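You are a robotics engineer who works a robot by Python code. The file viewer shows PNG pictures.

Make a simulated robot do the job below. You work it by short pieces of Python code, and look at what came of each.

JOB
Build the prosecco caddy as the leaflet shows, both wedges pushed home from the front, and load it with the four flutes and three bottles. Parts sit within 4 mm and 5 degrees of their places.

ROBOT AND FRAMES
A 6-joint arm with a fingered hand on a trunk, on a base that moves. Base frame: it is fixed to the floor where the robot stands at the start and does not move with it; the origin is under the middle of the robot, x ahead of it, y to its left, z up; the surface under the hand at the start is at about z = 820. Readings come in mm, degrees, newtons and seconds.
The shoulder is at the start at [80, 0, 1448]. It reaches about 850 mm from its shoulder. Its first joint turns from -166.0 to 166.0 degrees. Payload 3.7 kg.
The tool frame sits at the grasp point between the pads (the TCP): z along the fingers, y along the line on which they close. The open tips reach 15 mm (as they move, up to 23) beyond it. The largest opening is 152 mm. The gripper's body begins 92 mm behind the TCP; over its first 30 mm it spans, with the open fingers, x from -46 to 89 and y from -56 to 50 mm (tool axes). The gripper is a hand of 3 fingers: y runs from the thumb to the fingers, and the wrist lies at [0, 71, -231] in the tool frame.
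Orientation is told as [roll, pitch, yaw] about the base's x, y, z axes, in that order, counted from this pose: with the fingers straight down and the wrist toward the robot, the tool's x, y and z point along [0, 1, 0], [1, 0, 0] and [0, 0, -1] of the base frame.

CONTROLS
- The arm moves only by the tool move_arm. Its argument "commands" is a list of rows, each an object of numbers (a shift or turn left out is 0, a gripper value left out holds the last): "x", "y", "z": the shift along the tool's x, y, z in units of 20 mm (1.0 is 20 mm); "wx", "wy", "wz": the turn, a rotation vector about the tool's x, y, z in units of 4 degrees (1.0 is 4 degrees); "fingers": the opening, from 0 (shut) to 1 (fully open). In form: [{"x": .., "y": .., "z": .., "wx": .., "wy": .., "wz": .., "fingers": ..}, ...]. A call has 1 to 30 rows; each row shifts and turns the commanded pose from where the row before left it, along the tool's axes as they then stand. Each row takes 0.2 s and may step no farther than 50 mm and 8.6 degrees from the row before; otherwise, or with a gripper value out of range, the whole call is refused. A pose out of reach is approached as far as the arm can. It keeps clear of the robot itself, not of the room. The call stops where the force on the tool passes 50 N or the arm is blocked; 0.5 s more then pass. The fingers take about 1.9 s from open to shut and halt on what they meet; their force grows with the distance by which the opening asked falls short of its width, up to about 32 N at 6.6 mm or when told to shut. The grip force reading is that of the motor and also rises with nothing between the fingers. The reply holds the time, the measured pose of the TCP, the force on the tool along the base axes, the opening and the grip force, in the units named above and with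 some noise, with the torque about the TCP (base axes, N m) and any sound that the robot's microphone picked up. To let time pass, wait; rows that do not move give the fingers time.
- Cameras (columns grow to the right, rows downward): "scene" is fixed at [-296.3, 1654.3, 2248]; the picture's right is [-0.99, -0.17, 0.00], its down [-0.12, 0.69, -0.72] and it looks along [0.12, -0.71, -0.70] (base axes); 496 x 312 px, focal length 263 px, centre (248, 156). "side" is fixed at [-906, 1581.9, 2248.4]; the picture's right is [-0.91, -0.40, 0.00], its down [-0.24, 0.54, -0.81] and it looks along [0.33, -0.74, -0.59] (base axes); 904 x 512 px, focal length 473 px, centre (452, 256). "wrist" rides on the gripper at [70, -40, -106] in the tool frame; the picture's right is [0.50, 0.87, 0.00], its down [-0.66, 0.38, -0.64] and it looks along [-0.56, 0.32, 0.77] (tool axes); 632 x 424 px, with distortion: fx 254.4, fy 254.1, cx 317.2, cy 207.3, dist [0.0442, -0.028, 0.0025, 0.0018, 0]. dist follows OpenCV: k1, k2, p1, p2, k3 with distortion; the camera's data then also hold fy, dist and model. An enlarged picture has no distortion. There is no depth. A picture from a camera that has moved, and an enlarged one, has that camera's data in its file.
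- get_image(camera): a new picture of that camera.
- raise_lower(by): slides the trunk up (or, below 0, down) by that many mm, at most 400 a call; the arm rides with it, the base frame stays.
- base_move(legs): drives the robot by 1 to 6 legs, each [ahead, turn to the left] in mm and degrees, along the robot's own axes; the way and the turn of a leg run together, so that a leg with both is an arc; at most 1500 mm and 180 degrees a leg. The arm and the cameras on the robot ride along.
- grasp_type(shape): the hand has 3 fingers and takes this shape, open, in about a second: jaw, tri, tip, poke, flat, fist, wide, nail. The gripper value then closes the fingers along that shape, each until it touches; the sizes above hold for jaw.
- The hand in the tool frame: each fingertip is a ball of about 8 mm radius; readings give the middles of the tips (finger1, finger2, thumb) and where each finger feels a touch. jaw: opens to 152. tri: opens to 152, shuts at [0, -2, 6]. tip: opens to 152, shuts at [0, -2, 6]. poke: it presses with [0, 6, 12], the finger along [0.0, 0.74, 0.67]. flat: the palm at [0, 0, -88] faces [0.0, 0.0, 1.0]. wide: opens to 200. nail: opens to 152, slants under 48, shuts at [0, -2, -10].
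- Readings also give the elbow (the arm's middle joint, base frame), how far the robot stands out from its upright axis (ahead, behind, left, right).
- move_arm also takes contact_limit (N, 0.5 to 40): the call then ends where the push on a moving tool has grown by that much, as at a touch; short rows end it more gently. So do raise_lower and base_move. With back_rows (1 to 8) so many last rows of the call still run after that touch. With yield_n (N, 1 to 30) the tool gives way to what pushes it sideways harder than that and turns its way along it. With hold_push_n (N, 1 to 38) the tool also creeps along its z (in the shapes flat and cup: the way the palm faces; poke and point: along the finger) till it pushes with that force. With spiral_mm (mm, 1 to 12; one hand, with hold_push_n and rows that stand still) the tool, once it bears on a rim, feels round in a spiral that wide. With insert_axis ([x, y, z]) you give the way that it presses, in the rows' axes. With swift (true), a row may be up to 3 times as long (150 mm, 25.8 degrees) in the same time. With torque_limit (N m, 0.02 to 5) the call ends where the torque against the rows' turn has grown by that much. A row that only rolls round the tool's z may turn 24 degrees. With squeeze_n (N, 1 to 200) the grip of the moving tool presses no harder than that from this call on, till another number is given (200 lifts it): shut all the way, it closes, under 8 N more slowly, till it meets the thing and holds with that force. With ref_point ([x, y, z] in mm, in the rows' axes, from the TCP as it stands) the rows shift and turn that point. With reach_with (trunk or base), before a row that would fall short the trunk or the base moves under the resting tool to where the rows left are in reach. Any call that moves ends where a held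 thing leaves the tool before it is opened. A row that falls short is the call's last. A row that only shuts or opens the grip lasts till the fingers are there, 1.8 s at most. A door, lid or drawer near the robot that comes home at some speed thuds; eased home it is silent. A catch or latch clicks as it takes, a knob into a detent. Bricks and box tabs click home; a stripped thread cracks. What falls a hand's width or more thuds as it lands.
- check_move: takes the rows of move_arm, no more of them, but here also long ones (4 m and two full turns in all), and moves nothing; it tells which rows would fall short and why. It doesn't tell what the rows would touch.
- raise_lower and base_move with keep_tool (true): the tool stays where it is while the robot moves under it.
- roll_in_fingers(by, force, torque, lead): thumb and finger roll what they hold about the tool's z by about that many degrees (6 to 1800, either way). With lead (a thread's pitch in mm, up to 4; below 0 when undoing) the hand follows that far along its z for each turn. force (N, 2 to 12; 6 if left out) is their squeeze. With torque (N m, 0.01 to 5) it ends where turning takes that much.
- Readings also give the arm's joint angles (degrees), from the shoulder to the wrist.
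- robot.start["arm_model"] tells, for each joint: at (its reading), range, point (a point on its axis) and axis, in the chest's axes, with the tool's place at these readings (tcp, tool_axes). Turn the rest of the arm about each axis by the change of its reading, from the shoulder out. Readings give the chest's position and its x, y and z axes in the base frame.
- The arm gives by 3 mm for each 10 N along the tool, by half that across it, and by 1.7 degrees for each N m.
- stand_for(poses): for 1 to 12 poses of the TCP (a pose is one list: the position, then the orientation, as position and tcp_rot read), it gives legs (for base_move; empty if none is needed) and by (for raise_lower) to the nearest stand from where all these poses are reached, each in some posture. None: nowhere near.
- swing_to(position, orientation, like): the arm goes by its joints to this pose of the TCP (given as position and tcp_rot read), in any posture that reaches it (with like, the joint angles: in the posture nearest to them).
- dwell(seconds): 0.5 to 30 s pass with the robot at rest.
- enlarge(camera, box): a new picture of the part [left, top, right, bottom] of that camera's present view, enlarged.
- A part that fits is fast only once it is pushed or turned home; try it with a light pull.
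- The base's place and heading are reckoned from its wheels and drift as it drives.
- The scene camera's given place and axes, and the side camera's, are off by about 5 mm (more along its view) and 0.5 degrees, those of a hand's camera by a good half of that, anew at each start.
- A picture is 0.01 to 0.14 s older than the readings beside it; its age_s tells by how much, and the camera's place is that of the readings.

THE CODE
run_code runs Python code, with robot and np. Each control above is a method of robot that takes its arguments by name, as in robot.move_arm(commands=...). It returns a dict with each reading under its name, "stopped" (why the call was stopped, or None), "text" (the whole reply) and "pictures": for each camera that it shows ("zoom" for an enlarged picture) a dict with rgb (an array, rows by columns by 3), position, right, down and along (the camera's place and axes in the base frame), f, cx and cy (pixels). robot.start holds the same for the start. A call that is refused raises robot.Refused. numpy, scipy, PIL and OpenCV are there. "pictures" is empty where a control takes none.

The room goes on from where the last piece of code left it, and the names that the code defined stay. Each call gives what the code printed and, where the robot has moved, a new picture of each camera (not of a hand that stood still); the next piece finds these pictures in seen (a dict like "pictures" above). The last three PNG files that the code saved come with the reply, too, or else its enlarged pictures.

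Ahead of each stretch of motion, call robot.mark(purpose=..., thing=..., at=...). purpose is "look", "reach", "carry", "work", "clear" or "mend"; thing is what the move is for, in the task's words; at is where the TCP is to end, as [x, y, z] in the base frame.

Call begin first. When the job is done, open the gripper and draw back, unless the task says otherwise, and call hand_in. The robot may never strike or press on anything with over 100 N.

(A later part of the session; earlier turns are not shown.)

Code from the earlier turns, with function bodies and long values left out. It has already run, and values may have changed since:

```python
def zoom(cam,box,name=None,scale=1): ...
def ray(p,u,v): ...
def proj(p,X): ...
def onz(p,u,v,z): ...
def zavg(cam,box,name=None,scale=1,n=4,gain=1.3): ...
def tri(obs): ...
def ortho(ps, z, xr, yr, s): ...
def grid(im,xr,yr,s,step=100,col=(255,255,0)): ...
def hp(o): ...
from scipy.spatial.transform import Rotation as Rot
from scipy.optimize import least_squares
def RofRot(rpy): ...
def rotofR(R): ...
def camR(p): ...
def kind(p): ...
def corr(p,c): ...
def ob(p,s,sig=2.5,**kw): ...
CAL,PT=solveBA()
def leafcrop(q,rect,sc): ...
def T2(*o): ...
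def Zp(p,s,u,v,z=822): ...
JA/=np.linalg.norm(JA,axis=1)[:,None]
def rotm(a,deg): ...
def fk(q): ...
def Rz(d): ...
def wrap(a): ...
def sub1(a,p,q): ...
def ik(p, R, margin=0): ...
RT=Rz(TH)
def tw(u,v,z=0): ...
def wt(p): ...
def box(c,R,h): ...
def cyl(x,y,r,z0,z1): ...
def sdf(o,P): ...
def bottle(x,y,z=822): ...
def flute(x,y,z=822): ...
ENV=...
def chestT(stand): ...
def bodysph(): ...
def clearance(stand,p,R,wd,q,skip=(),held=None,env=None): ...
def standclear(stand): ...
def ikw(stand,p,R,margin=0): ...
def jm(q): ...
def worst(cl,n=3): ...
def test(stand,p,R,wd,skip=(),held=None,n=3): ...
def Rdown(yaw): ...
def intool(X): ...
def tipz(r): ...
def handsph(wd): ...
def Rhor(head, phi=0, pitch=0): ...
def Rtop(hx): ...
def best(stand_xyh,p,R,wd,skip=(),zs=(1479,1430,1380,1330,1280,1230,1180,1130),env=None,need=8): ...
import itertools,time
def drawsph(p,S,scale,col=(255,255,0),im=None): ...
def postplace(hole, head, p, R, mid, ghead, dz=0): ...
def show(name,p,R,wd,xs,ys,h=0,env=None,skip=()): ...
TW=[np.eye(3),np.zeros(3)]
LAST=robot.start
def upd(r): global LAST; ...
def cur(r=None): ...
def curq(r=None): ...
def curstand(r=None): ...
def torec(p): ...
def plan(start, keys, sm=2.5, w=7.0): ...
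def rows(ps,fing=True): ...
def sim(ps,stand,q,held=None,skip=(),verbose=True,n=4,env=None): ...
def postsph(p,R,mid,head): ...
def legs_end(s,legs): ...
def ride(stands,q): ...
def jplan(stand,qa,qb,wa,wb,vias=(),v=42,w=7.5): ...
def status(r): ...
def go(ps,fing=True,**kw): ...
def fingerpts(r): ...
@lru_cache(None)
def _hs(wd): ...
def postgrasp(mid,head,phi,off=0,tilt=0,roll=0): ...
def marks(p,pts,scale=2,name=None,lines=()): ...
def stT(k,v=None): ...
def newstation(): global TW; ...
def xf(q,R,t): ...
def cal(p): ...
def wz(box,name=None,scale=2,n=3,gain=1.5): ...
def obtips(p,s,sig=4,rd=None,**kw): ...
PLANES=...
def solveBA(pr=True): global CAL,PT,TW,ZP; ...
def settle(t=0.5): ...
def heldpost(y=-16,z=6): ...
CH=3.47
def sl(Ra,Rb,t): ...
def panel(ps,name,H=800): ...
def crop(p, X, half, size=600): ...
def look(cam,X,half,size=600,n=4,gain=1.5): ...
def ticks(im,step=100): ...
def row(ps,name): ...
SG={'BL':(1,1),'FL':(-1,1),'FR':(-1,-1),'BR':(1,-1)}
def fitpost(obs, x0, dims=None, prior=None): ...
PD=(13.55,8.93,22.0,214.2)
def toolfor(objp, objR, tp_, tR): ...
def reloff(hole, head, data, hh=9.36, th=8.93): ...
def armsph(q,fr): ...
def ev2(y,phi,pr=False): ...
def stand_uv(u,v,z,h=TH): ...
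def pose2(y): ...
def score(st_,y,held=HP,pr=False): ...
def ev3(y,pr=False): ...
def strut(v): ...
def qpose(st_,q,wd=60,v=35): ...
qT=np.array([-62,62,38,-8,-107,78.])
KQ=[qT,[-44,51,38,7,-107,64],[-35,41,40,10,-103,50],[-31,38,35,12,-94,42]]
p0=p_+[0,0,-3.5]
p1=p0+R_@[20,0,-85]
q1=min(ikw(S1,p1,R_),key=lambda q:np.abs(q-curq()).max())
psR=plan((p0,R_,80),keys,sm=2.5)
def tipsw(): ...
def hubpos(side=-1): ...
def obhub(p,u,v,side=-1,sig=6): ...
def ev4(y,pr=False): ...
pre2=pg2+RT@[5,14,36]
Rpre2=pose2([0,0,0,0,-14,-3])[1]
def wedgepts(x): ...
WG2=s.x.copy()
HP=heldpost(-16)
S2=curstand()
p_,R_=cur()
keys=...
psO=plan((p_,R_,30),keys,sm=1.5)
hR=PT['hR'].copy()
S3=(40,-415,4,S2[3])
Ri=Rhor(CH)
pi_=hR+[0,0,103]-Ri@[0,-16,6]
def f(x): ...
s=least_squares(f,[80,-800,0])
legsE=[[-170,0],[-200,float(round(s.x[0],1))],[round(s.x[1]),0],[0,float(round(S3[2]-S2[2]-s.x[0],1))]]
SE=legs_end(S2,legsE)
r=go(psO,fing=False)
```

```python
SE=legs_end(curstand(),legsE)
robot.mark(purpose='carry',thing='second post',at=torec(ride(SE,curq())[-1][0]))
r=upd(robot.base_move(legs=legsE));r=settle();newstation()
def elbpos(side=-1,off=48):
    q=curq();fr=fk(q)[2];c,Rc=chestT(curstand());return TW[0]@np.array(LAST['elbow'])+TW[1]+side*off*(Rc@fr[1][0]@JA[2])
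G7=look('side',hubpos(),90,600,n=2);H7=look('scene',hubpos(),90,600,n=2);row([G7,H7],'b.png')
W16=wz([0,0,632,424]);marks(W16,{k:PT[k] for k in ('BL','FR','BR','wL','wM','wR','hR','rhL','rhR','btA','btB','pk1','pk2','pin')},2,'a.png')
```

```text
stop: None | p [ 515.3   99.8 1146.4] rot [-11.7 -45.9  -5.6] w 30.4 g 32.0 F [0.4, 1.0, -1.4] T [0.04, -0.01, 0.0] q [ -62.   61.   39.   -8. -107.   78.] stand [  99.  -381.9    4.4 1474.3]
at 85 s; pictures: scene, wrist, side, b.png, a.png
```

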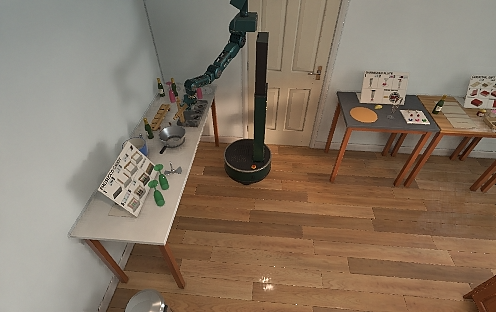

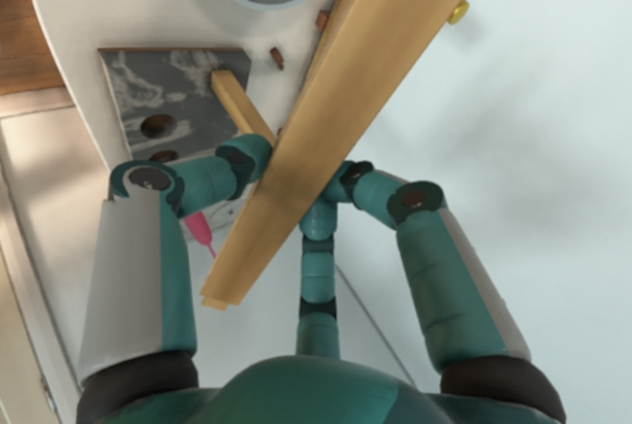

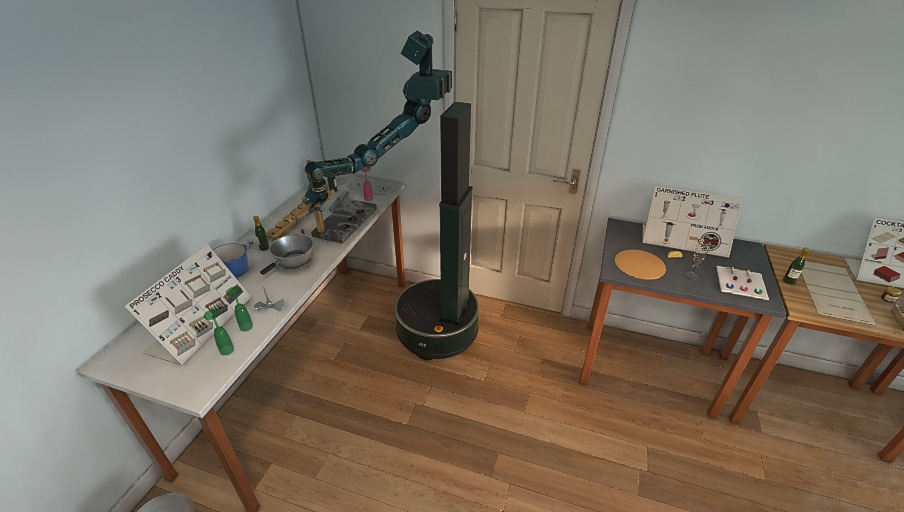

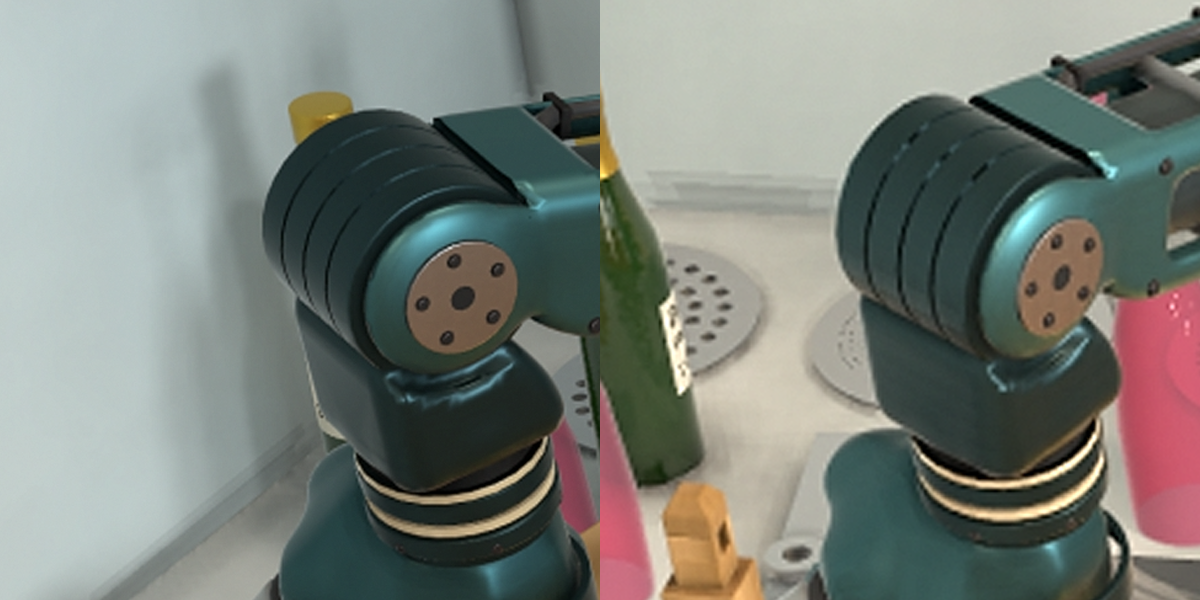

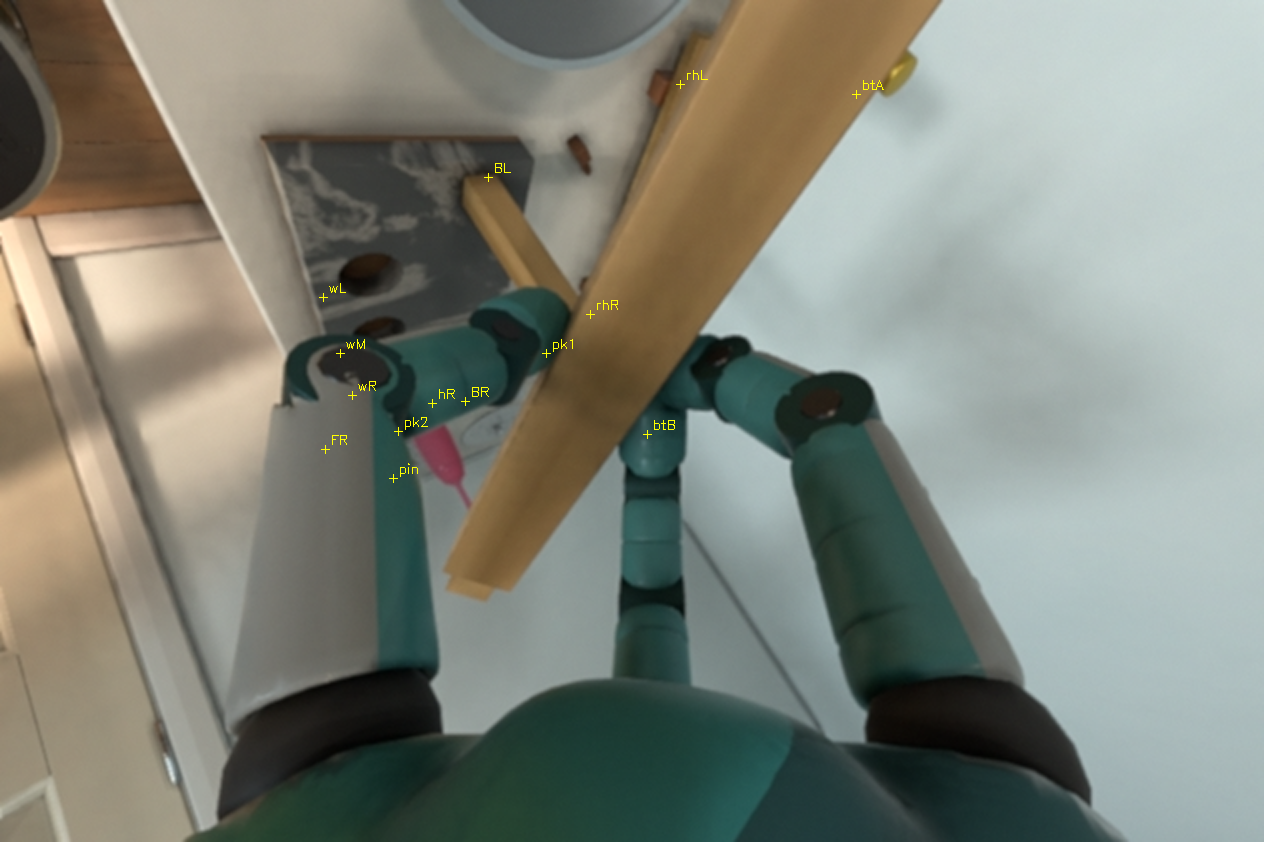

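```python
obhub(G7,463,298,sig=4);obhub(H7,462,277,sig=4)
ob(W16,2,2.5,BL=(535,156),FLb=(261,135),wL=(370,274),btA=(901,73))
solveBA(False);S3=curstand();print(np.round(S3,1))
W17=wz([170,190,330,330],None);W18=wz([260,0,500,160],None);row([W17,W18],'a.png')
```

```text
cost 37.9 434 {'plate': np.float64(852.6596838200422), 'table': np.float64(821.8500958376994), 'rail': np.float64(852.439842288401)} 
 {'side': array([-2.72, -3.31, -2.19, -0.3 ,  0.24,  0.  ]), 'scene': array([ 0.47, -2.33, -8.37, -0.07, -0.1 , -0.17]), 'wrist': array([-0.77,  0.29,  0.8 , -0.16, -0.04, -0.12])} 
 {0: array([0., 0., 0.]), 1: array([ 9.96, -3.65,  0.3 ]), 2: array([ 2.1 , -0.11,  0.07]), 3: array([18.43,  6.3 ,  0.53]), 4: array([18.89, 10.07,  0.35]), 5: array([-13.11, -15.88,   0.84])}
[  60.7 -406.     4.9 1474.3]
at 85 s; pictures: a.png
```

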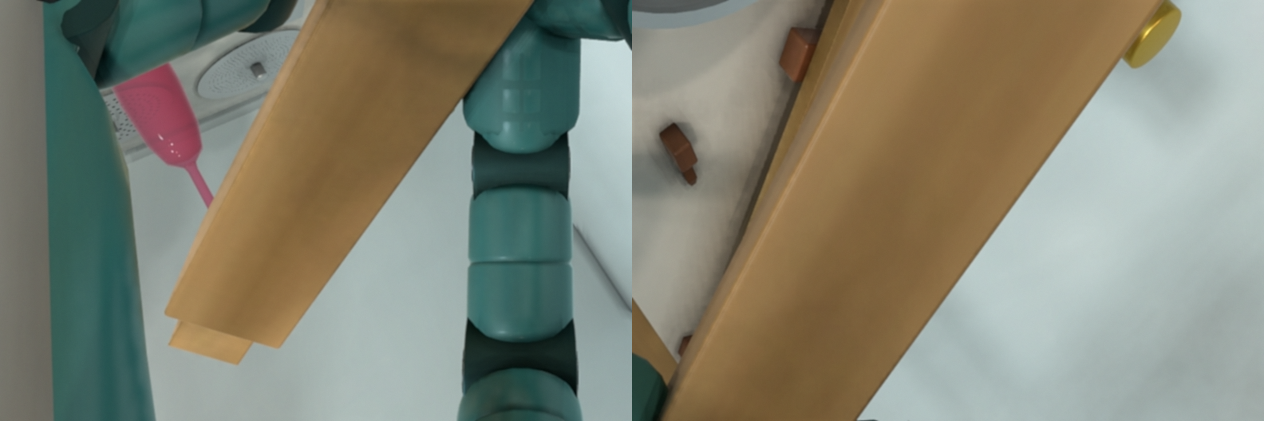

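```python
def jsearch(stand,qa,qb,wa,wb,held=None,skip=(),want=45,seed=0,n=150,scale=(15,25,30,30,20,30),pre=(),env=None,show=True):
    # two free control points; keeps clearance, then shortness
    rng=np.random.default_rng(seed);c,Rc=chestT(stand);s=np.linspace(0,1,17)[1:-1,None];env=env or ENV
    base=np.array([qa+(qb-qa)/3,qa+(qb-qa)*2/3])
    ends=min(want,max(min(clearance(stand,*ride([stand],q)[0],w_,q,skip,held,env).values()) for q,w_ in ((qa,wa),(qb,wb))))
    def cost(V):
        Q=(1-s)**3*qa+3*s*(1-s)**2*V[0]+3*s*s*(1-s)*V[1]+s**3*qb;pen=0;P=[]
        for t,q in zip(s[:,0],Q):
            p,R,_=fk(q);p=Rc@p+c;R=Rc@R;P.append(p)
            m=min(clearance(stand,p,R,wa+(wb-wa)*t,q,skip,held,env).values())
            pen+=max(0,want-m)**2*0.3+max(0,8-jm(q))**2*10+max(0,22-abs(q[4]))**2*3+max(0,28-q[2])**2*3
        P=np.array([ride([stand],qa)[0][0]]+P+[ride([stand],qb)[0][0]])
        return pen+np.linalg.norm(np.diff(P,axis=0),axis=1).sum()+0.6*np.abs(V-base).sum()
    V=base.copy();b=cost(V);sg=1.0
    for i in range(n):
        W_=V+rng.normal(size=(2,6))*np.array(scale)*sg*(rng.random((2,6))<0.5)
        cc=cost(W_)
        if cc<b: V,b=W_,cc;sg=min(1,sg*1.3)
        else: sg=max(0.12,sg*0.96)
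    if show: print('  cost',round(b),np.round(V).tolist())
    return [V[0],V[1]]
ph=pi_+[0,0,22+40+5];qB=[q for q in ikw(S3,ph,Ri) if abs(q[0])<100][0];print(qB)
t0=time.time();V=jsearch(S3,curq(),qB,30,30,held=HP,n=300);print(time.time()-t0)
ps=plan((*cur(),30),jplan(S3,curq(),qB,30,30,vias=V,v=42),sm=2.5);o=sim(ps,S3,curq(),held=HP,n=6);print(np.round([p for p,_,_ in ps][::3]).tolist())
```

```text
[ 32.89  -0.87  73.92  95.57 -72.32 -17.81]
  cost 842 [[-17.0, 47.0, 123.0, 30.0, -108.0, 54.0], [-10.0, 18.0, 83.0, 58.0, -77.0, 15.0]]
17.970765352249146
  rows 22 max step 8 jm 8 min|q5| 72 q0 [ -62.   61.   39.   -8. -107.   78.] q1 [ 33.  -1.  74.  96. -72. -18.]
   [('pink2/fing', 29, 22), ('plate/held', 38, 22), ('postL/held', 42, 7), ('postL/fing', 43, 12), ('pink2/hand', 57, 22), ('pink2/arm', 68, 18)]
[[473.0, 79.0, 1146.0], [527.0, 75.0, 1171.0], [617.0, 41.0, 1214.0], [677.0, -35.0, 1222.0], [687.0, -133.0, 1163.0], [672.0, -235.0, 1095.0], [643.0, -343.0, 1047.0], [607.0, -435.0, 1024.0]]
at 85 s; pictures: none, as the robot has not moved
```

```python
robot.mark(purpose='carry',thing='second post',at=torec(ph))
r=go(ps,fing=False);r=settle();print(r.get('touch'))
Wa=look('wrist',hR+[0,0,25],30,900,gain=1.8);row([Wa],'a.png')
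Ga=look('side',hR+[0,0,35],48,800);Ha=look('scene',hR+[0,0,35],48,800);row([Ga,Ha],'b.png')
Gb=look('side',hR+[0,0,290],38,700);Hb=look('scene',hR+[0,0,290],38,700);row([Gb,Hb],'c.png')
```

```text
stop: None | p [ 603.7 -442.2 1023.4] rot [ 89.9  -0.3 -86.8] w 30.4 g 32.2 F [-0.4, -0.6, -0.4] T [-0.03, -0.01, 0.01] q [ 33.  -1.  75.  95. -72. -18.] stand [  60.9 -406.5    4.9 1474.3]
  err [-0.8 -0.8  0.6] [-0.3  0.1 -0.2]
stop: None | p [ 603.7 -441.7 1023.4] rot [ 89.9  -0.3 -86.8] w 30.4 g 31.9 F [0.0, 0.1, -0.9] T [-0.03, 0.03, 0.0] q [ 33.  -1.  75.  95. -72. -17.] stand [  60.8 -406.5    4.9 1474.3]
[[3.1, -0.1, 5.6], None, [0.5, -30.5, 5.5]]
at 91 s; pictures: scene, wrist, side, a.png, b.png, c.png
```

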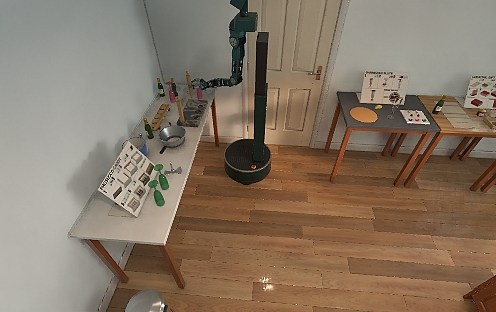

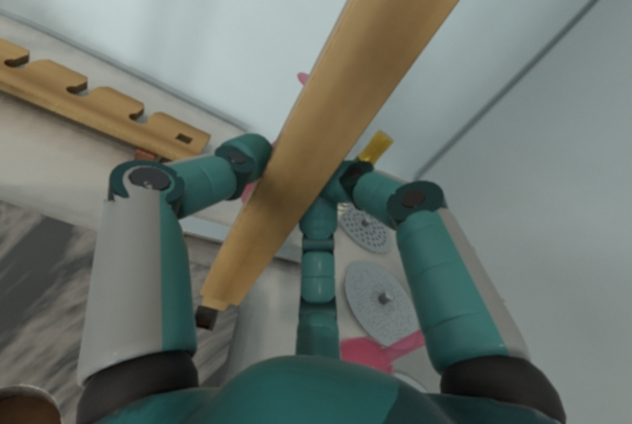

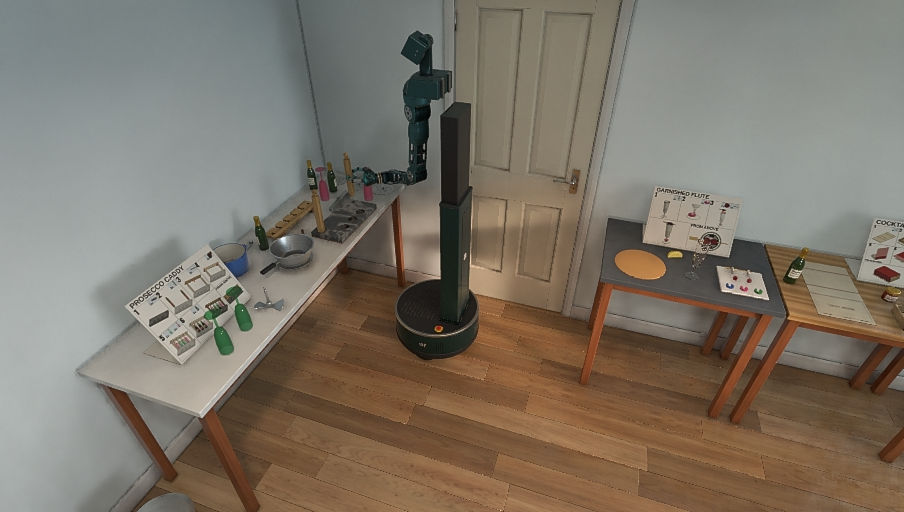

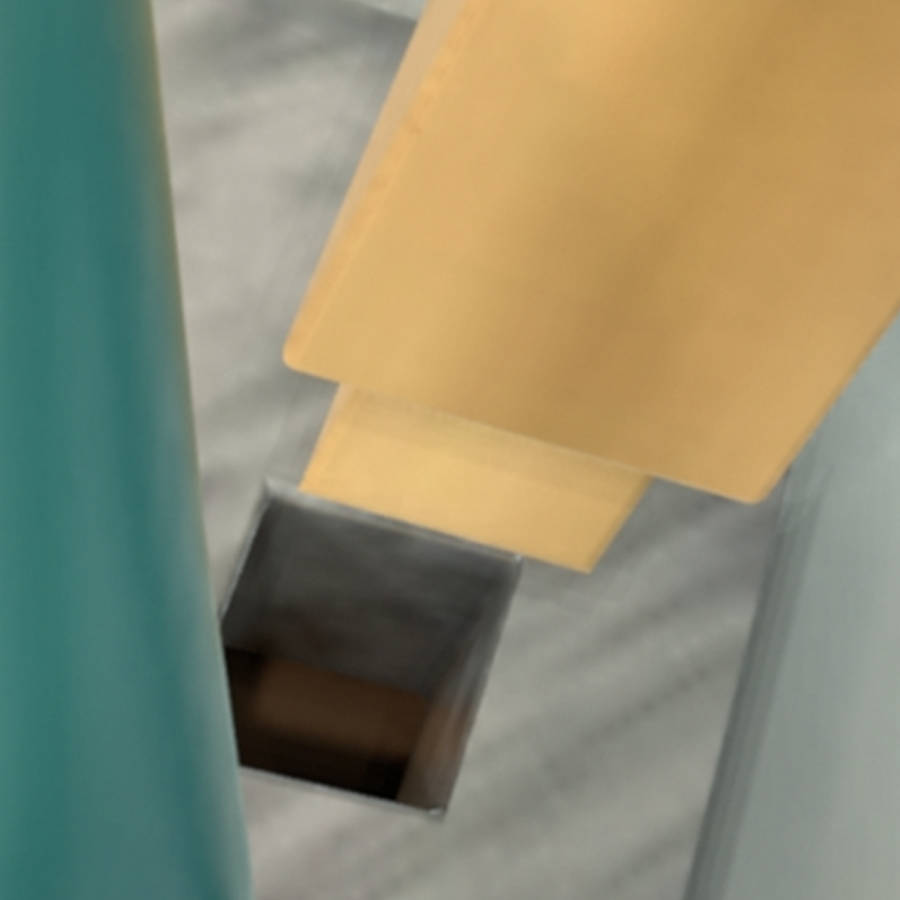

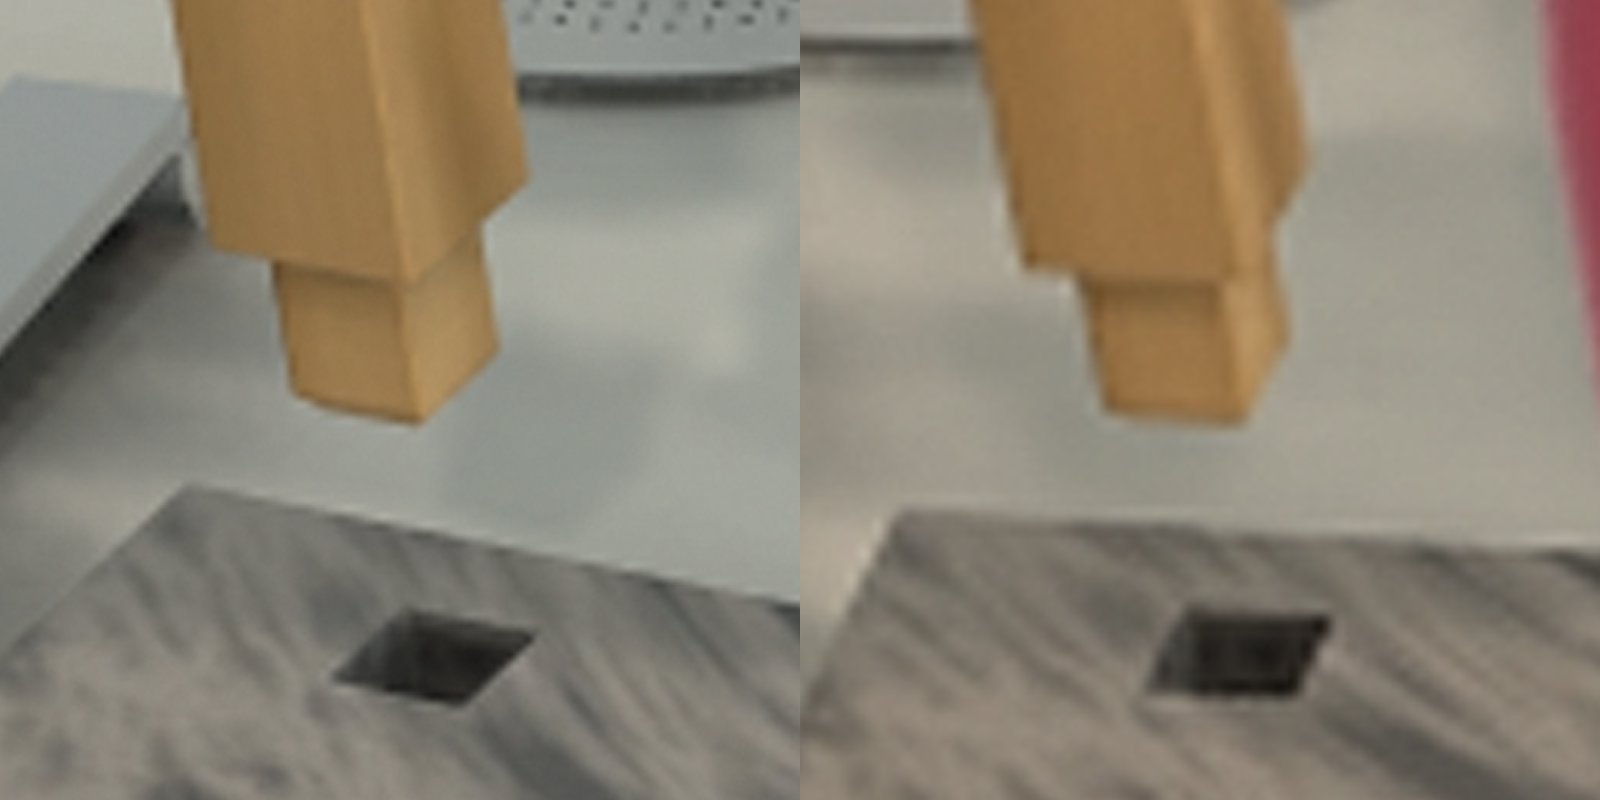

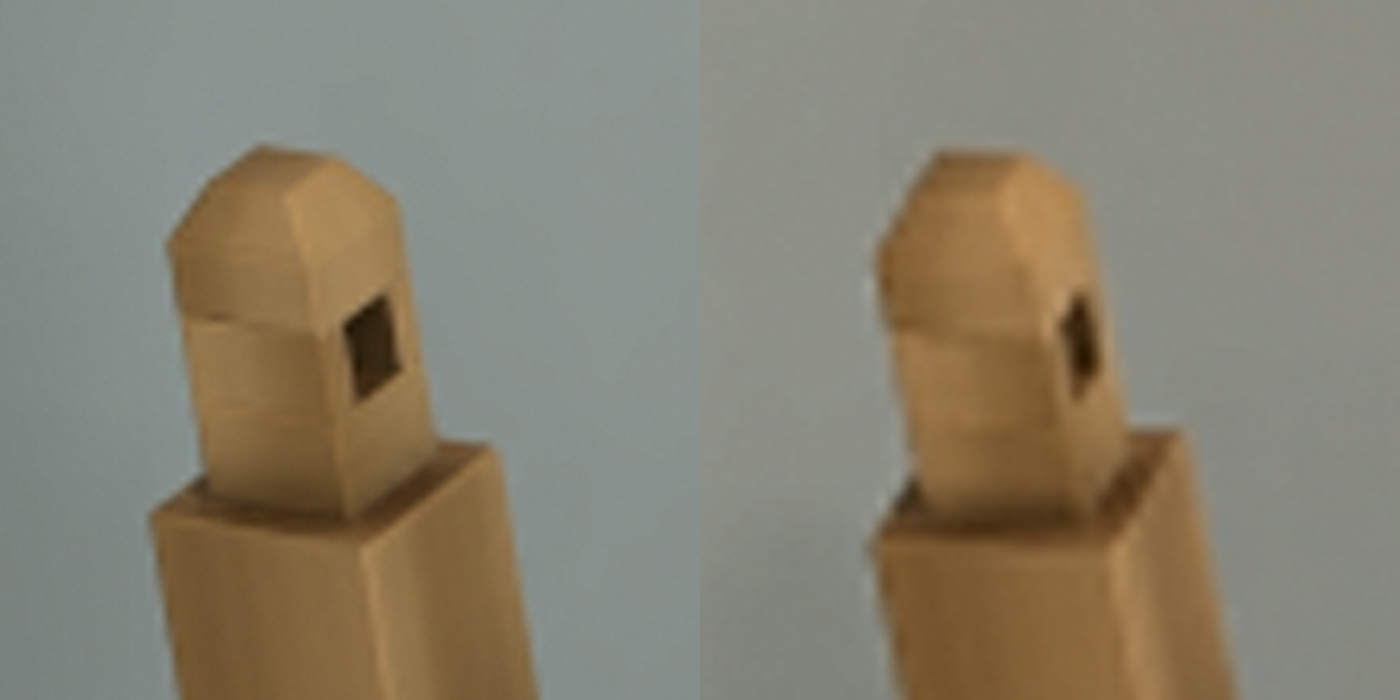

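```python
ob(Wa,1,4,hRBL=(266,479),hRBR=(524,556),hRFR=(444,821))
ob(Ga,1,3,hRBL=(329,682),hRFL=(464,708),hRFR=(541,632),hRBR=(408,608),BR=(188,484))
ob(Ha,1,4,hRBL=(341,694),hRFL=(498,700),hRFR=(535,613),hRBR=(387,606),BR=(100,511))
PLANES['plate']+=['hRBL','hRFL','hRFR','hRBR']
solveBA(False)
hcR=np.array([PT[k] for k in ('hRBL','hRFL','hRFR','hRBR')]);hR=hcR.mean(0);hL=np.mean([PT[k] for k in ('hLBL','hLFL','hLFR','hLBR')],0);print(hR,hL,np.linalg.norm(hcR-np.roll(hcR,1,0),axis=1),np.linalg.norm(hR-hL),np.degrees(np.arctan2(hR[0]-hL[0],hL[1]-hR[1])))
obs=[(Ga,'s','BL',212,249,3),(Ga,'s','FL',411,283,4),(Ga,'s','FR',529,178,3),(Ga,'t','BL',294,398,3),(Ga,'t','FL',422,427,3),(Ga,'t','FR',500,350,3),
(Ha,'s','BL',224,269,4),(Ha,'s','FL',445,282,6),(Ha,'s','FR',513,162,5),(Ha,'t','BL',305,413,4),(Ha,'t','FL',446,425,4),(Ha,'t','FR',493,342,5),
(Gb,'u','BL',149,516,4),(Gb,'u','FL',364,547,4),(Gb,'u','FR',496,448,4),(Hb,'u','BL',170,537,5),(Hb,'u','FL',412,547,6),(Hb,'u','FR',485,430,5),
(Wa,'s','FL',284,367,5),(Wa,'s','FR',762,505,4),(Wa,'t','FL',300,487,4),(Wa,'t','FR',591,574,3)]
x=fitpost(obs,[609,-425,915,0,0,3.5],PD);print(x)
p_,R_=cur();Rp=Rot.from_rotvec(np.radians(x[3:6])).as_matrix();print('shoulder in tool',R_.T@(x[:3]-p_))
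c=cal(Gb)
def onface(c,u,v,o,n): d=ray(c,u,v);return c['position']+d*((o-c['position'])@n)/(d@n)
up=x[:3]+Rp@[0,0,PD[3]]
print([np.round(Rp.T@(onface(c,u,v,up+Rp@[-8.93,0,0],Rp[:,0])-up),1) for u,v in ((342,322),(386,291),(402,371),(357,402),(305,278),(398,203))])
```

```text
cost 42.0 464 {'plate': np.float64(852.477880031718), 'table': np.float64(821.6508434711308), 'rail': np.float64(852.4127034543011)} 
 {'side': array([-2.63, -2.93, -2.89, -0.29,  0.25,  0.01]), 'scene': array([ 0.54, -2.01, -8.9 , -0.06, -0.1 , -0.16]), 'wrist': array([-0.82,  0.53,  1.  , -0.16, -0.09, -0.15])} 
 {0: array([0., 0., 0.]), 1: array([ 9.92, -4.47,  0.31]), 2: array([ 2.37, -0.18,  0.03]), 3: array([18.81,  6.73,  0.55]), 4: array([19.67,  9.93,  0.44]), 5: array([-10.62, -17.63,   1.1 ])}
[ 609.41 -425.33  852.47] [590.44 -90.72 852.46] [18.98 19.31 19.04 18.8 ] 335.1521371010278 3.2451209456474412
res [ 0.6 -0.6 -0.1  0.3  0.2  1.   0.2  0.3  0.6 -1.2  0.6  1.6  0.3  0.4  0.1  0.2 -0.5 -0.   0.3 -0.1  1.1 -1.  -0.  -0.2  0.2 -0.8  0.1  0.1  0.3 -0.   0.
  0.5 -0.2  0.6 -0.2  0.5  0.9 -2.1 -0.5 -1.9  0.3  0.6 -0.5 -0.6]
[ 608.88 -424.37  913.58   -0.3     1.25    1.97]
shoulder in tool [-109.73  -16.98    3.76]
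[array([-8.9,  4.6, 21.7]), array([-8.9, -4.3, 21.6]), array([-8.9, -4.9, 12. ]), array([-8.9,  4.2, 12.3]), array([-8.9,  9.9, 29.1]), array([-8.9, -9.1, 29.8])]
at 91 s; pictures: none, as the robot has not moved
```

```python
CH=3.35;ZPL=852.5
pt,Rt=toolfor(x[:3],Rp,[hR[0],hR[1],ZPL+22+4],Rz(CH))
p_,R_=cur();ps=plan((p_,R_,30),[(pt+[0,0,12],Rt,30,14),(pt,Rt,30,8)],sm=2)
o=sim(ps,curstand(),curq())
robot.mark(purpose='carry',thing='second post',at=torec(pt))
r=go(ps,fing=False);r=settle()
Wa=look('wrist',hR+[-6,0,13],26,800,gain=1.8);Ga=look('side',hR+[0,0,13],30,800);row([Wa,Ga],'a.png')
```

```text
rows 6 max step 5 jm 39 min|q5| 72 q0 [ 33.  -1.  75.  95. -72. -18.] q1 [ 34.   4.  59.  98. -76. -30.]
   [('pink2/fing', 21, 5), ('pink2/hand', 53, 4), ('column/arm', 69, 0), ('plate/fing', 73, 6)]
stop: None | p [ 604.2 -443.1  985.9] rot [ 91.1   0.2 -85.2] w 30.4 g 31.7 F [-0.5, -0.4, -1.5] T [-0.01, 0.01, 0.03] q [ 34.   4.  58.  99. -76. -30.] stand [  63.6 -407.8    5.1 1473.8]
  err [-0.7 -0.5 -2.2] [ 0.3  0.1 -0.1]
stop: None | p [ 604.8 -441.7  987.2] rot [ 91.1   0.2 -85.2] w 30.4 g 32.2 F [0.2, -0.1, -2.0] T [-0.01, -0.01, -0.02] q [ 34.   4.  58.  99. -76. -30.] stand [  63.6 -407.7    5.1 1473.8]
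at 93 s; pictures: scene, wrist, side, a.png
```

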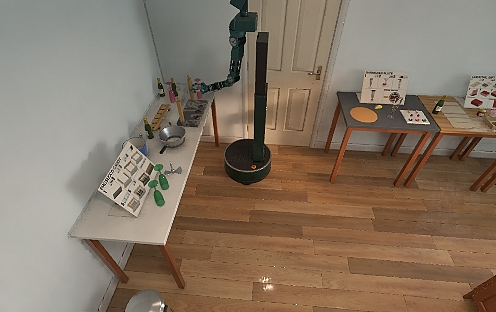

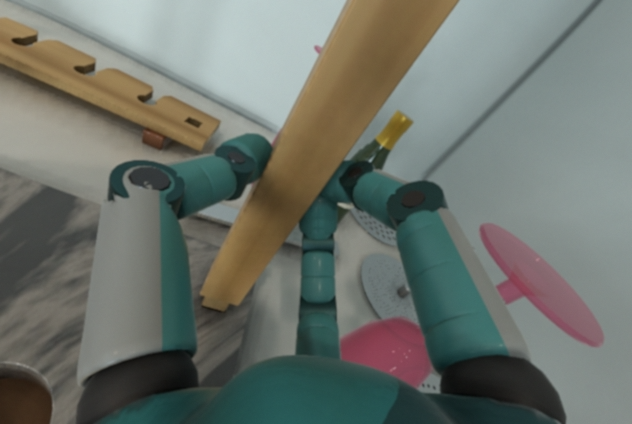

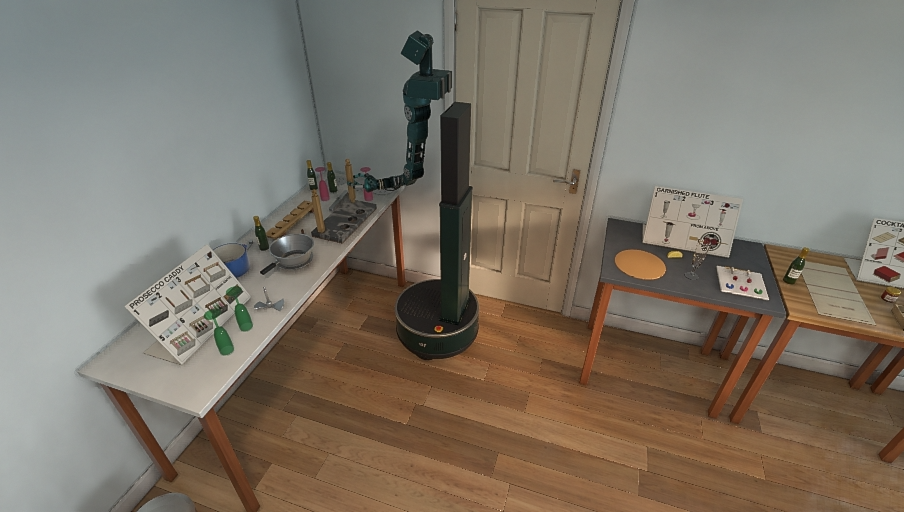

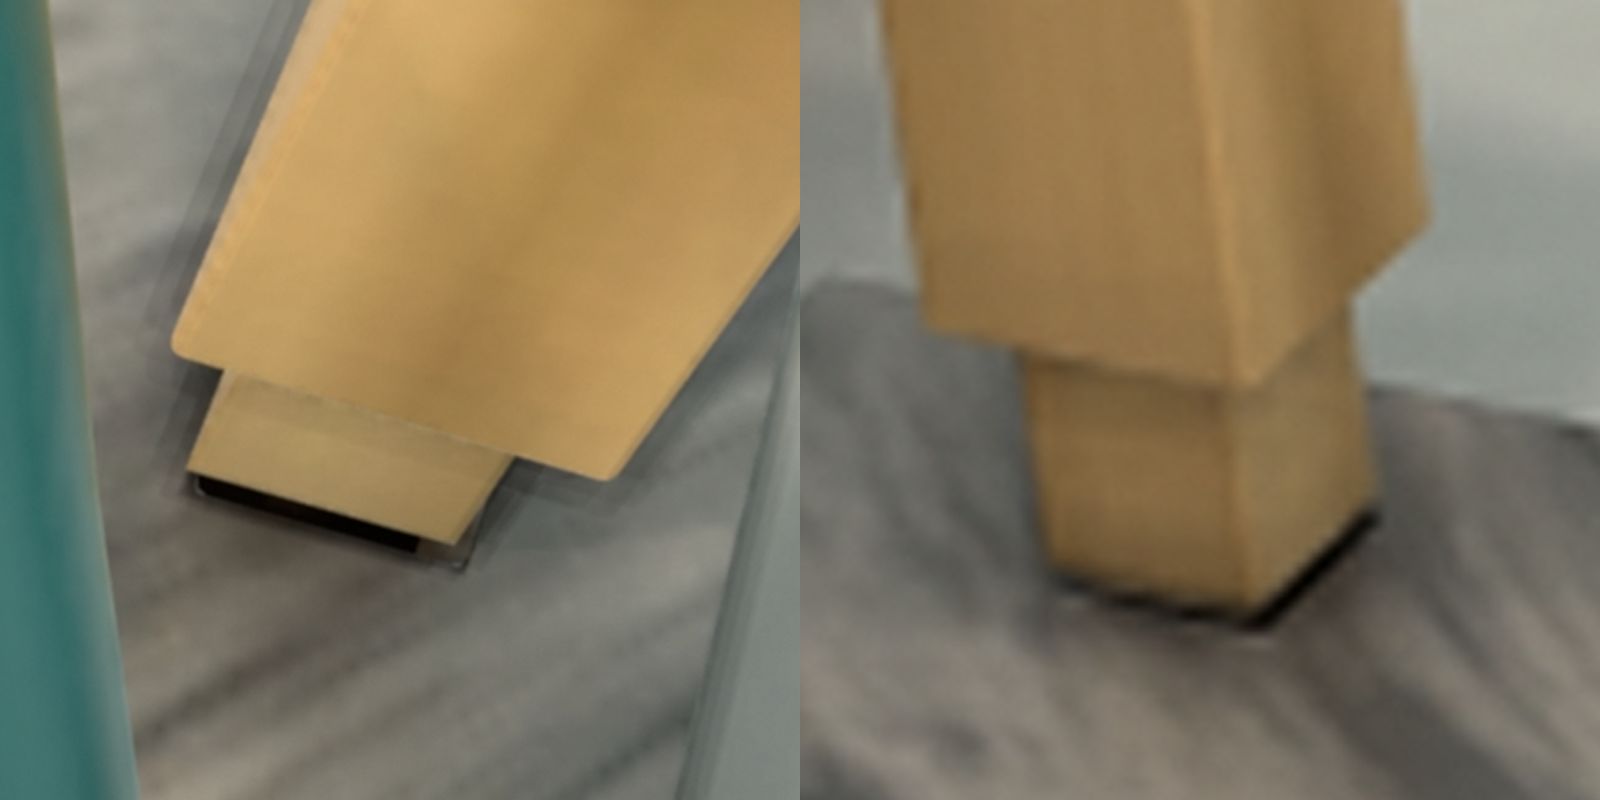

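```python
c=cal(Ga);print([np.round(proj(c,hR+Rz(CH)@[SG[k][0]*9.4,SG[k][1]*9.4,0])) for k in ('BL','FL','FR')])
d=reloff(hR,CH,[(Wa,{'FL':((193,493),(187,470)),'FR':((467,573),(458,547))}),(Ga,{'BL':((245,590),(252,568)),'FL':((462,633),(450,612)),'FR':((589,513),(580,497))})]);print(d)
```

```text
[array([248., 588.]), array([468., 632.]), array([594., 515.])]
[ 0.9  0.7 -1.   0.8 -2.  -0.5  0.7 -0.9 -1.6  0.1]
[-0.43  1.14  2.45 -0.39]
at 93 s; pictures: none, as the robot has not moved
```

```python
p_,R_=cur();dd=np.array([0.4,-1.1,0])
ps=[(p_,R_,0),(p_+dd,R_,0),(p_+dd+[0,0,-1],R_,0)]+[(p_+dd+[0,0,-z],R_,0) for z in (3,5,8,12,16,20,23,26,28)]
robot.mark(purpose='work',thing='second post into the base',at=torec(ps[-1][0]))
r=go(ps,fing=False,contact_limit=8)
Wa=look('wrist',hR+[-6,0,8],26,500,gain=1.8);Ga=look('side',hR+[0,0,8],30,500);row([Wa,Ga],'a.png')
c=cal(Ga);print([np.round(proj(c,hR+Rz(CH)@[SG[k][0]*13.55,SG[k][1]*13.55,0])) for k in ('BL','FL','FR')])
```

```text
stop: None | p [ 606.  -443.7  962.1] rot [ 91.6   0.2 -85.1] w 30.4 g 31.8 F [-1.9, 0.4, 5.2] T [0.05, -0.04, 0.03] q [ 34.   9.  43. 101. -78. -40.] stand [  60.7 -408.8    5.1 1474.8]
  err [ 0.7 -0.9  2.9] [ 0.  -0.5  0.1]
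[array([102., 341.]), array([301., 381.]), array([414., 275.])]
at 96 s; pictures: scene, wrist, side, a.png
```

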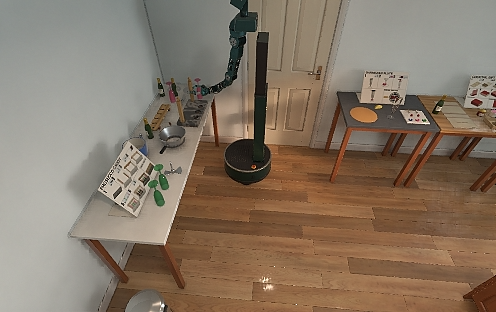

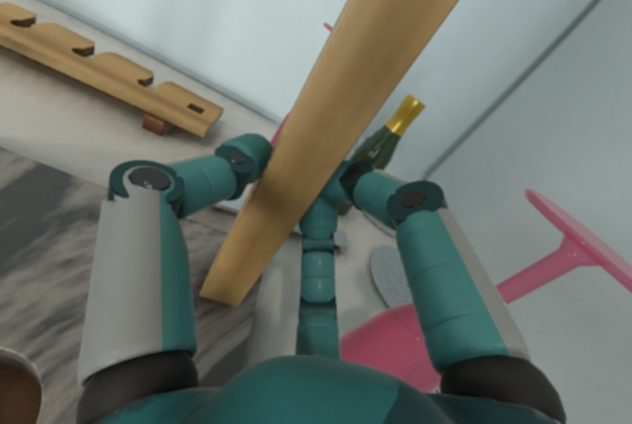

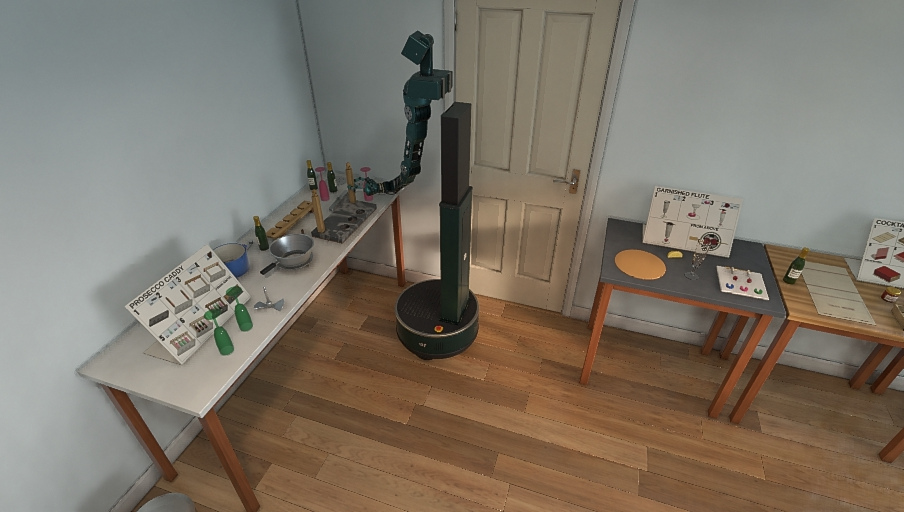

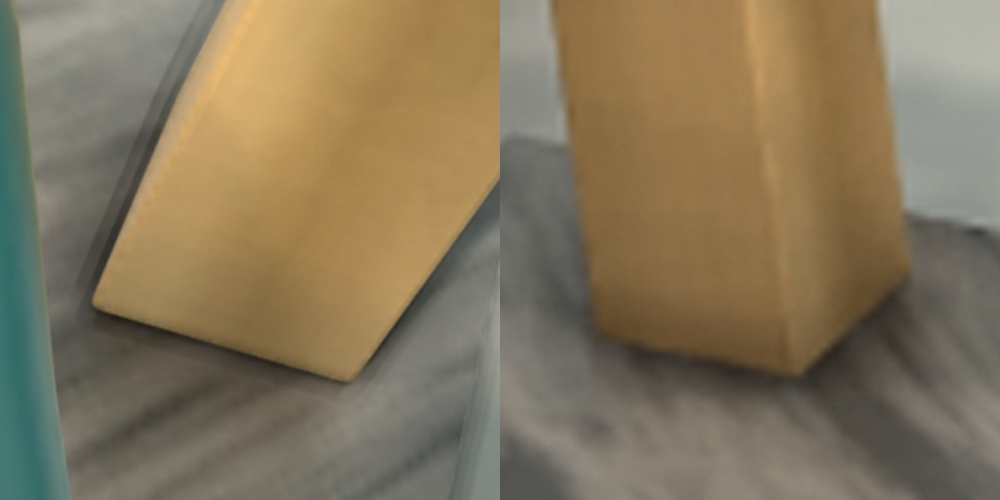

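```python
def postenv(h): return [box([h[0],h[1],ZPL+107],Rz(CH),[13.6,13.6,107]),box([h[0],h[1],ZPL+232],Rz(CH),[9,9,19])]
ENV['postL']=postenv(hL);ENV['postR']=postenv(hR)
RC=(PT['rhL']+PT['rhR'])/2;d=PT['rhR']-PT['rhL'];RH=np.degrees(np.arctan2(d[0],-d[1]));print(RC,RH,np.linalg.norm(d),np.linalg.norm(PT['rc1']-PT['rc2']),np.linalg.norm(PT['rc1']-PT['rc4']))
Rgr=Rdown(RH);pgr=RC+Rz(RH)@[25,0,-1]
HR=np.array([(s,-25+t,6,9) for s in np.linspace(-188,188,13) for t in (-34,0,34)],float)
for y in (-410,-380,-350,-320,-280):
    for u in (25,):
        c=tw(u,wt([450,y,0])[1])
        for z in (1475,1450,1425):
            s_=(c[0],c[1],5,z);qq=[q for q in ikw(s_,pgr,Rgr) if abs(q[0])<100];print(np.round(s_),round(standclear(s_)),np.round(qq))
PC=(hL+hR)/2;Rpl=Rdown(CH+180);ppl=PC+Rz(CH)@[-25,0,214.2+12]
for sx in (0,60,120):
  for sy in (-480,-420,-360,-200,-140,-80):
    print(sx+80,sy,[[np.round(q[[0,2,3,4,5]]).astype(int).tolist() for q in ikw((sx,sy,0,1474),ppl+[0,0,dz],Rpl) if abs(q[0])<100] for dz in (0,55)])
```

```text
[ 828.1  -133.26  852.47] 4.827720221671775 335.8977488317946 82.86528827093466 389.27443309096054
[ 464. -409.    5. 1475.] 32 []
[ 464. -409.    5. 1450.] 32 [[ -31.   37.   35.   20. -106.   31.]]
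[ 464. -409.    5. 1425.] 32 [[ -31.   33.   47.   22. -115.   34.]]
[ 462. -379.    5. 1475.] 39 [[ -28.   36.   30.   18. -102.   26.]]
[ 462. -379.    5. 1450.] 39 [[ -28.   32.   45.   19. -112.   29.]]
[ 462. -379.    5. 1425.] 39 []
[ 459. -349.    5. 1475.] 39 [[ -24.   31.   40.   16. -108.   24.]]
[ 459. -349.    5. 1450.] 39 [[ -24.   28.   51.   17. -116.   27.]]
[ 459. -349.    5. 1425.] 39 []
[ 456. -319.    5. 1475.] 39 [[ -21.   27.   46.   14. -111.   22.]]
[ 456. -319.    5. 1450.] 39 []
[ 456. -319.    5. 1425.] 39 []
[ 453. -280.    5. 1475.] 39 [[ -16.   24.   52.   11. -115.   17.]]
[ 453. -280.    5. 1450.] 39 []
[ 453. -280.    5. 1425.] 39 []
80 -480 [[[-27, 82, -15, -81, -159]], [[-27, 87, -15, -89, -161]]]
80 -420 [[[-20, 89, -11, -83, -166]], [[-20, 94, -11, -92, -167]]]
80 -360 [[[-13, 94, -6, -84, -172]], []]
80 -200 [[[9, 96, 8, -85, 170]], [[9, 101, 8, -95, 171]]]
80 -140 [[[16, 92, 13, -84, 164]], [[16, 97, 12, -94, 166]]]
80 -80 [[[23, 86, 17, -83, 157]], [[23, 91, 17, -92, 160]]]
140 -480 [[[-31, 97, -17, -88, -158]], [[-31, 102, -17, -98, -161]]]
140 -420 [[[-23, 104, -13, -90, -164]], [[-23, 109, -13, -100, -167]]]
140 -360 [[[-15, 109, -7, -91, -171]], []]
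140 -200 [[[10, 111, 8, -92, 170]], [[10, 116, 9, -102, 172]]]
140 -140 [[[19, 107, 14, -91, 163]], [[19, 112, 14, -101, 166]]]
140 -80 [[[27, 102, 19, -91, 156]], [[27, 106, 19, -100, 160]]]
200 -480 [[[-35, 110, -20, -95, -156]], [[-35, 115, -21, -105, -160]]]
200 -420 [[[-27, 117, -15, -96, -163]], [[-27, 122, -16, -106, -166]]]
200 -360 [[[-18, 122, -9, -96, -170]], [[-18, 127, -10, -108, -172]]]
200 -200 [[[12, 124, 10, -97, 169]], [[12, 129, 10, -108, 172]]]
200 -140 [[[22, 120, 16, -97, 162]], [[22, 125, 17, -108, 165]]]
200 -80 [[[31, 114, 21, -97, 155]], [[31, 119, 22, -107, 159]]]
at 96 s; pictures: none, as the robot has not moved
```

```python
S3=curstand();legsF=[[398,0]];SF=legs_end(S3,legsF);print(np.round(SF[-1]),standclear(SF[-1]))
def tiltf(R,a,head): return Rz(head)@rotm(np.array([0,1.,0]),-a)@Rz(-head)@R   # fingers swing toward 'head'
for pF,a in (([815,-235,945],18),([825,-235,940],20),([830,-235,950],26)):
    print(pF,a);test(SF[-1],pF,tiltf(Rgr,a,20),152)
pF=np.array([825,-235,940.]);RF=tiltf(Rgr,22,20);qF=[q for q in ikw(SF[-1],pF,RF) if abs(q[0])<100][0]
o2=sim([(p,R,152) for p,R in ride(SF,qF)],SF,qF,n=5)
p_,R_=cur();p0=p_.copy();p1=p0+R_@[10,-5,-85];q1=min(ikw(S3,p1,R_),key=lambda q:np.abs(q-curq()).max())
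V=jsearch(S3,q1,qF,80,152,n=150)
psR=plan((p0,R_,76),[(p0+R_@[0,0,-40],R_,76,25),(p1,R_,80,35)]+jplan(S3,q1,qF,80,152,vias=V),sm=2.5);o=sim(psR,S3,curq(),n=6);print(np.round([p for p,_,_ in psR][::3]).tolist())
```

```text
[ 457. -373.    5. 1475.] 43.10194342693751
[815, -235, 945] 18
  no ik
[825, -235, 940] 20
  no ik
[830, -235, 950] 26
  no ik
Traceback (most recent call last):
  File "code86", line 6, in <module>
    pF=np.array([825,-235,940.]);RF=tiltf(Rgr,22,20);qF=[q for q in ikw(SF[-1],pF,RF) if abs(q[0])<100][0]
                                                        ~~~~~~~~~~~~~~~~~~~~~~~~~~~~~~~~~~~~~~~~~~~~~~~^^^
IndexError: list index out of range
at 96 s; pictures: none, as the robot has not moved
```

```python
def mintilt(st_,p,R,head,lim=-108):
    for a in range(0,90,2):
        for q in ikw(st_,p,tiltf(R,a,head)):
            if abs(q[0])<100 and lim<q[4]<0: return a,q
for pF in ([850,-235,900],[880,-235,900],[880,-235,930],[900,-235,930],[880,-200,900],[860,-160,890],[853,-131,880],[853,-131,865]):
    print(pF,mintilt(SF[-1],pF,Rgr,5))
```

```text
[850, -235, 900] (30, array([ -20.78,   -1.78,   99.93,    3.83, -107.43,   21.9 ]))
[880, -235, 900] (30, array([ -18.4 ,    2.8 ,   94.69,    3.41, -106.92,   19.39]))
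[880, -235, 930] (36, array([ -19.91,   -0.85,  103.93,    1.54, -106.79,   20.57]))
[900, -235, 930] (36, array([ -18.35,    2.18,  100.44,    1.43, -106.37,   18.97]))
[880, -200, 900] (28, array([ -23.39,    6.72,   90.21,    5.1 , -107.85,   24.76]))
[860, -160, 890] (26, array([ -30.18,    8.78,   85.66,    7.41, -106.4 ,   31.8 ]))
[853, -131, 880] (20, array([ -32.43,   14.87,   75.56,   11.2 , -107.1 ,   34.43]))
[853, -131, 865] (0, array([ -26.8 ,   33.48,   38.57,   17.92, -107.96,   27.09]))
at 96 s; pictures: none, as the robot has not moved
```

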